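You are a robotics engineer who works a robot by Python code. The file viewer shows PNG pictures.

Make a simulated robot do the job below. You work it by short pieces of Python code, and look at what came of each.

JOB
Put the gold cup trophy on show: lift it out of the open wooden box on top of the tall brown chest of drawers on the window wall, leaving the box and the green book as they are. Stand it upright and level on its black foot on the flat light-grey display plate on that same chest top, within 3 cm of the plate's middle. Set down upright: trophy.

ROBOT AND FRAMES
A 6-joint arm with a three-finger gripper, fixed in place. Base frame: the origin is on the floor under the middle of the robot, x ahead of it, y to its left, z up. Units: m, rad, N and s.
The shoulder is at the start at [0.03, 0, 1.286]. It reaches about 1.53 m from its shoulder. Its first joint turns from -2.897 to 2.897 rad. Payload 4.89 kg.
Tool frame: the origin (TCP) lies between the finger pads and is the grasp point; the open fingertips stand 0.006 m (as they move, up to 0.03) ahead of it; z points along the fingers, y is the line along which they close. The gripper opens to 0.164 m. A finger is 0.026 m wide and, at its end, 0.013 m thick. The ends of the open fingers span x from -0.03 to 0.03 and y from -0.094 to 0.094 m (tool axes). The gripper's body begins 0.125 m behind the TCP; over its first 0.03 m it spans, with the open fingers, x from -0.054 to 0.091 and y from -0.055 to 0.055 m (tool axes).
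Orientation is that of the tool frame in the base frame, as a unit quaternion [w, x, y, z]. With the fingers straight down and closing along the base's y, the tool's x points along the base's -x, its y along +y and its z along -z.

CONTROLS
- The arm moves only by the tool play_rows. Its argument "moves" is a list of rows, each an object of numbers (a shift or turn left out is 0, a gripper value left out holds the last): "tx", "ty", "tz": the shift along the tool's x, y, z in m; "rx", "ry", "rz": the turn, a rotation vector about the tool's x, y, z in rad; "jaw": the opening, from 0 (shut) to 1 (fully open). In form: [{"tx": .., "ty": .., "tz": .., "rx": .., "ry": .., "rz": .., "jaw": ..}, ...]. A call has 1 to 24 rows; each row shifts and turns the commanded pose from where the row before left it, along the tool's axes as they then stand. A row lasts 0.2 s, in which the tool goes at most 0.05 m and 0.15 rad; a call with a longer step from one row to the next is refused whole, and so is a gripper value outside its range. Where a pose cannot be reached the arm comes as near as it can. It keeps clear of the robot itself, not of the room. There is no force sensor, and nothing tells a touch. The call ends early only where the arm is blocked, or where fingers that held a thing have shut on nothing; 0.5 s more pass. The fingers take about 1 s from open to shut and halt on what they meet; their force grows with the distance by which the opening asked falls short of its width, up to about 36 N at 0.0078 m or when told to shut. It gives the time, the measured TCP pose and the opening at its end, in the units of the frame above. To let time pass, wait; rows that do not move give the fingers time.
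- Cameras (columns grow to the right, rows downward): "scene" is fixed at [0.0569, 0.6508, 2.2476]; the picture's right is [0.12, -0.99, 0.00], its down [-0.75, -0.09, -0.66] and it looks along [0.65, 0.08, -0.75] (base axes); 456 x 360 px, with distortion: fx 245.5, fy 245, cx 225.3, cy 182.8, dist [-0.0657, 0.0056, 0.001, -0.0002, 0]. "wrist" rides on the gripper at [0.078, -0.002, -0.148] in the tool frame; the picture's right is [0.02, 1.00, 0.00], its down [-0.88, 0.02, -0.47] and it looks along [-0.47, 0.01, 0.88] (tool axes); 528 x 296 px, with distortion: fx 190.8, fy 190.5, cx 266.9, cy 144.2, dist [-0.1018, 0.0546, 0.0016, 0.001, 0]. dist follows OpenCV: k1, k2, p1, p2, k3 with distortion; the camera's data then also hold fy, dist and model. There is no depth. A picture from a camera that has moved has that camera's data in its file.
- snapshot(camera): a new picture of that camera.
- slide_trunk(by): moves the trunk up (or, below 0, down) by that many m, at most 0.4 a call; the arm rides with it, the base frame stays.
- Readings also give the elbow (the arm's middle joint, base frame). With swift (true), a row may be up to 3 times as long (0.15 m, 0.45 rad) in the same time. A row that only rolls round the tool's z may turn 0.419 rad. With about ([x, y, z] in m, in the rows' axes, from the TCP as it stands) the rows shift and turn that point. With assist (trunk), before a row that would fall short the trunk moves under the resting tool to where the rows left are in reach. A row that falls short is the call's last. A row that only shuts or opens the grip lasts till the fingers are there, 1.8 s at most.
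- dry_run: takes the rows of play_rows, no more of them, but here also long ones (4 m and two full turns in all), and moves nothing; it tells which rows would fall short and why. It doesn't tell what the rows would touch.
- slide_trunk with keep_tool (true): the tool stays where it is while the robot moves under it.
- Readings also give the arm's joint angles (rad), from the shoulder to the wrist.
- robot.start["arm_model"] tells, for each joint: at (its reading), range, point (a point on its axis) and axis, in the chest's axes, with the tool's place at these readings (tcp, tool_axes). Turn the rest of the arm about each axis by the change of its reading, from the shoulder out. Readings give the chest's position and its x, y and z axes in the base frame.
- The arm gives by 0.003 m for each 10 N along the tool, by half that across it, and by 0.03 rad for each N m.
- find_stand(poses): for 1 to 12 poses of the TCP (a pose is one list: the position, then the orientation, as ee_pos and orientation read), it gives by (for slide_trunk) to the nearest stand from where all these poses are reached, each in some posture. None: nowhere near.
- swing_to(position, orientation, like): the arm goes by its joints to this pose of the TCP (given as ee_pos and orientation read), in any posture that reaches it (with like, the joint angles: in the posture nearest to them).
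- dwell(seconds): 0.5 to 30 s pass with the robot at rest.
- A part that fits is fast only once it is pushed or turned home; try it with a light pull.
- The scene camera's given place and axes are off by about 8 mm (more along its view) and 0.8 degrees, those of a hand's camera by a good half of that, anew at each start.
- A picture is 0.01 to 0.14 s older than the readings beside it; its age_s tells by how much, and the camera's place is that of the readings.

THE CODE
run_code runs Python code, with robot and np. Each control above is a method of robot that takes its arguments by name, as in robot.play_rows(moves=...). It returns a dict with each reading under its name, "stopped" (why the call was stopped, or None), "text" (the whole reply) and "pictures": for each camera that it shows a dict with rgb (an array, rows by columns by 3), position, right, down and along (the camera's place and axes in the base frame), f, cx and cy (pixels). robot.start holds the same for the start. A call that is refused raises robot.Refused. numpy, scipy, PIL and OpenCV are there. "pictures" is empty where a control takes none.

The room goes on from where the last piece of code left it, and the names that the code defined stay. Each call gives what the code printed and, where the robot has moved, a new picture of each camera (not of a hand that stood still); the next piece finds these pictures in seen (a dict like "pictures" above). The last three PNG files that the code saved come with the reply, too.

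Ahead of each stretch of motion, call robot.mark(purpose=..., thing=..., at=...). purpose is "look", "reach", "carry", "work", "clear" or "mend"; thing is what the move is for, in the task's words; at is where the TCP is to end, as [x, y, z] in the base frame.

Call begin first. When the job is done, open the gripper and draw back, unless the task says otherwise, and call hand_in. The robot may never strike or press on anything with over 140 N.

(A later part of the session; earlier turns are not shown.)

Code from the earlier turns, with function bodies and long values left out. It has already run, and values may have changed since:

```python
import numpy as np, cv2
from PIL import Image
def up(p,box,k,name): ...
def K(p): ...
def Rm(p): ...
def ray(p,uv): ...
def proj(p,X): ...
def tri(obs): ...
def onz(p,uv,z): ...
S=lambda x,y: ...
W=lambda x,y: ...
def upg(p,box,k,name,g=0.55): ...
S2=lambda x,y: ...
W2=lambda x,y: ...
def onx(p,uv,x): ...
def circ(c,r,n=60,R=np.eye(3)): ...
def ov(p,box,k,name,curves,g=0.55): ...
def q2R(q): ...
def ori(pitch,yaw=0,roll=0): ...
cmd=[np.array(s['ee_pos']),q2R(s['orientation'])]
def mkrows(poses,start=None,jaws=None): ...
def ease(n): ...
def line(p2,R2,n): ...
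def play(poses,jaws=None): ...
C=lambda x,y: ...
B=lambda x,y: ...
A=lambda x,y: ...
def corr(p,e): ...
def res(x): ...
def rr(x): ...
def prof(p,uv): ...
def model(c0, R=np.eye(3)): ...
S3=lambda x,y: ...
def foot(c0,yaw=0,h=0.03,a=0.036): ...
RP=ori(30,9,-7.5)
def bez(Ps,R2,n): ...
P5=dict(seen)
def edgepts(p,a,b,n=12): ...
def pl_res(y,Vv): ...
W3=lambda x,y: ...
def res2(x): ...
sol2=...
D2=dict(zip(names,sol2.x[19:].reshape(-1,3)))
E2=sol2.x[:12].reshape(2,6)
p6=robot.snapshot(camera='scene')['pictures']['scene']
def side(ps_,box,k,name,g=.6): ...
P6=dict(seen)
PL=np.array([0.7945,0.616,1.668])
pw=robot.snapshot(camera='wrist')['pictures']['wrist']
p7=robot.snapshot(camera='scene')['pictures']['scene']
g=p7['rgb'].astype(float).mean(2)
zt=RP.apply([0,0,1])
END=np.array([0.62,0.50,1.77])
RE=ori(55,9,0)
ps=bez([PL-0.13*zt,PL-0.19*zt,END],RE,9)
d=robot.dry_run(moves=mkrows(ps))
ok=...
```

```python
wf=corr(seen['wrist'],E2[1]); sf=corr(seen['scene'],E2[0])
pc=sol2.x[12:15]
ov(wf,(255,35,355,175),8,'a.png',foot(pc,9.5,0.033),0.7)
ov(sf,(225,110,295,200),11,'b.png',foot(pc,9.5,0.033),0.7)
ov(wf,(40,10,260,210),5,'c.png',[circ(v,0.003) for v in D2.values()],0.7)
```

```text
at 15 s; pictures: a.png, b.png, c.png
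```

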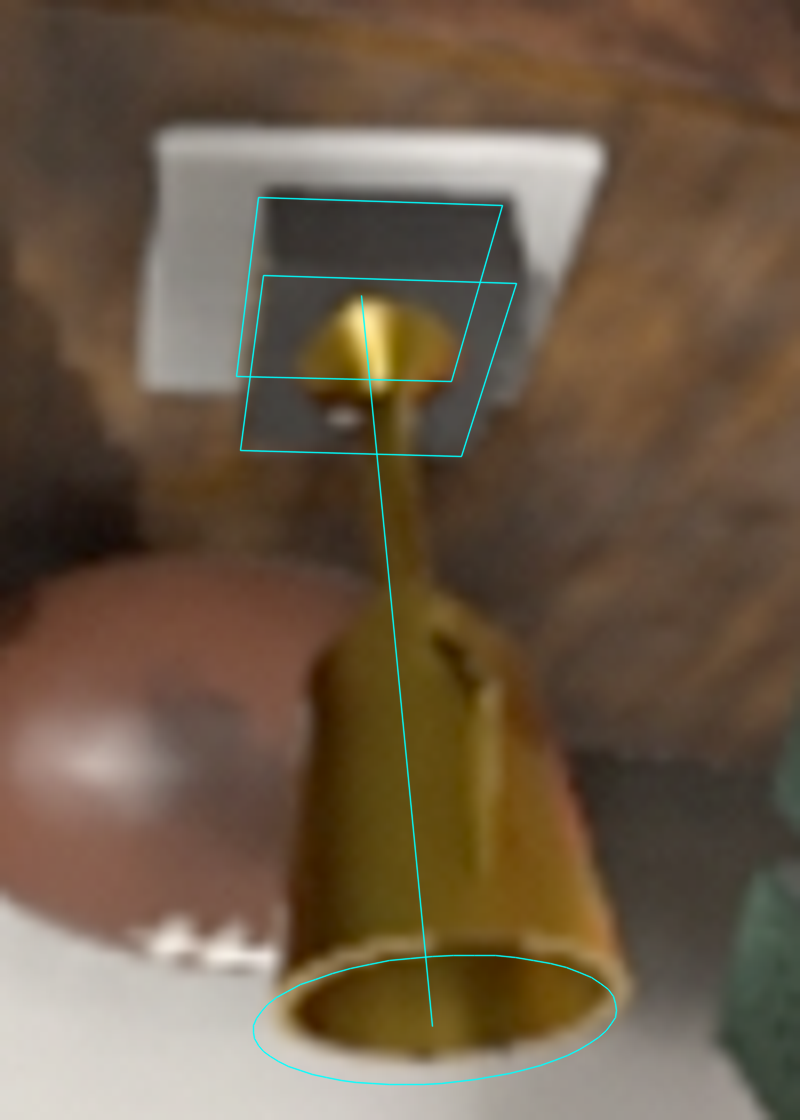

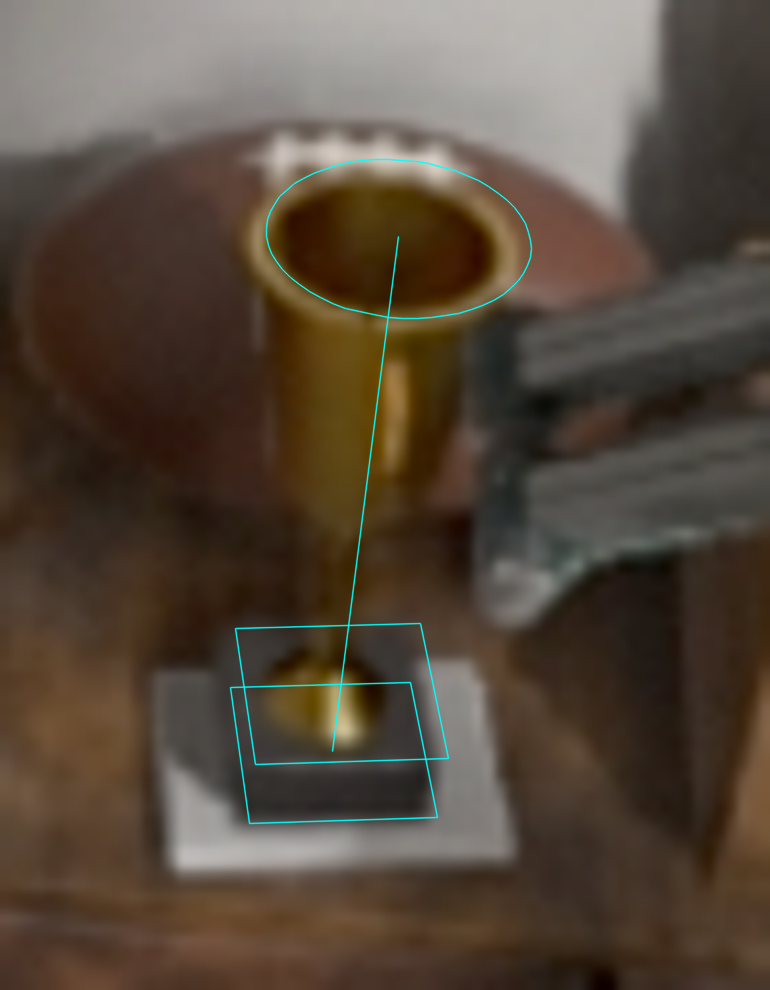

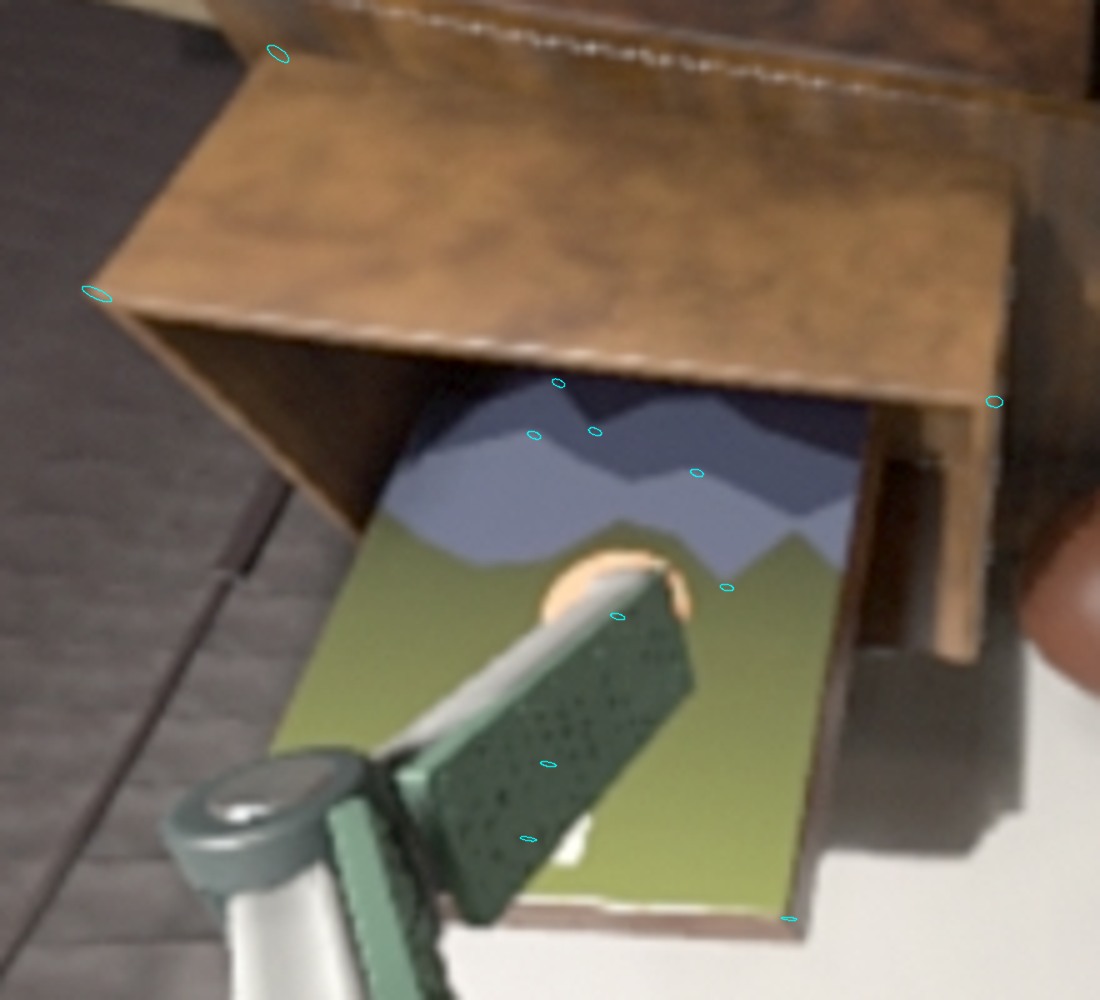

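Request:
hand_in()

```text
Handed in.
```

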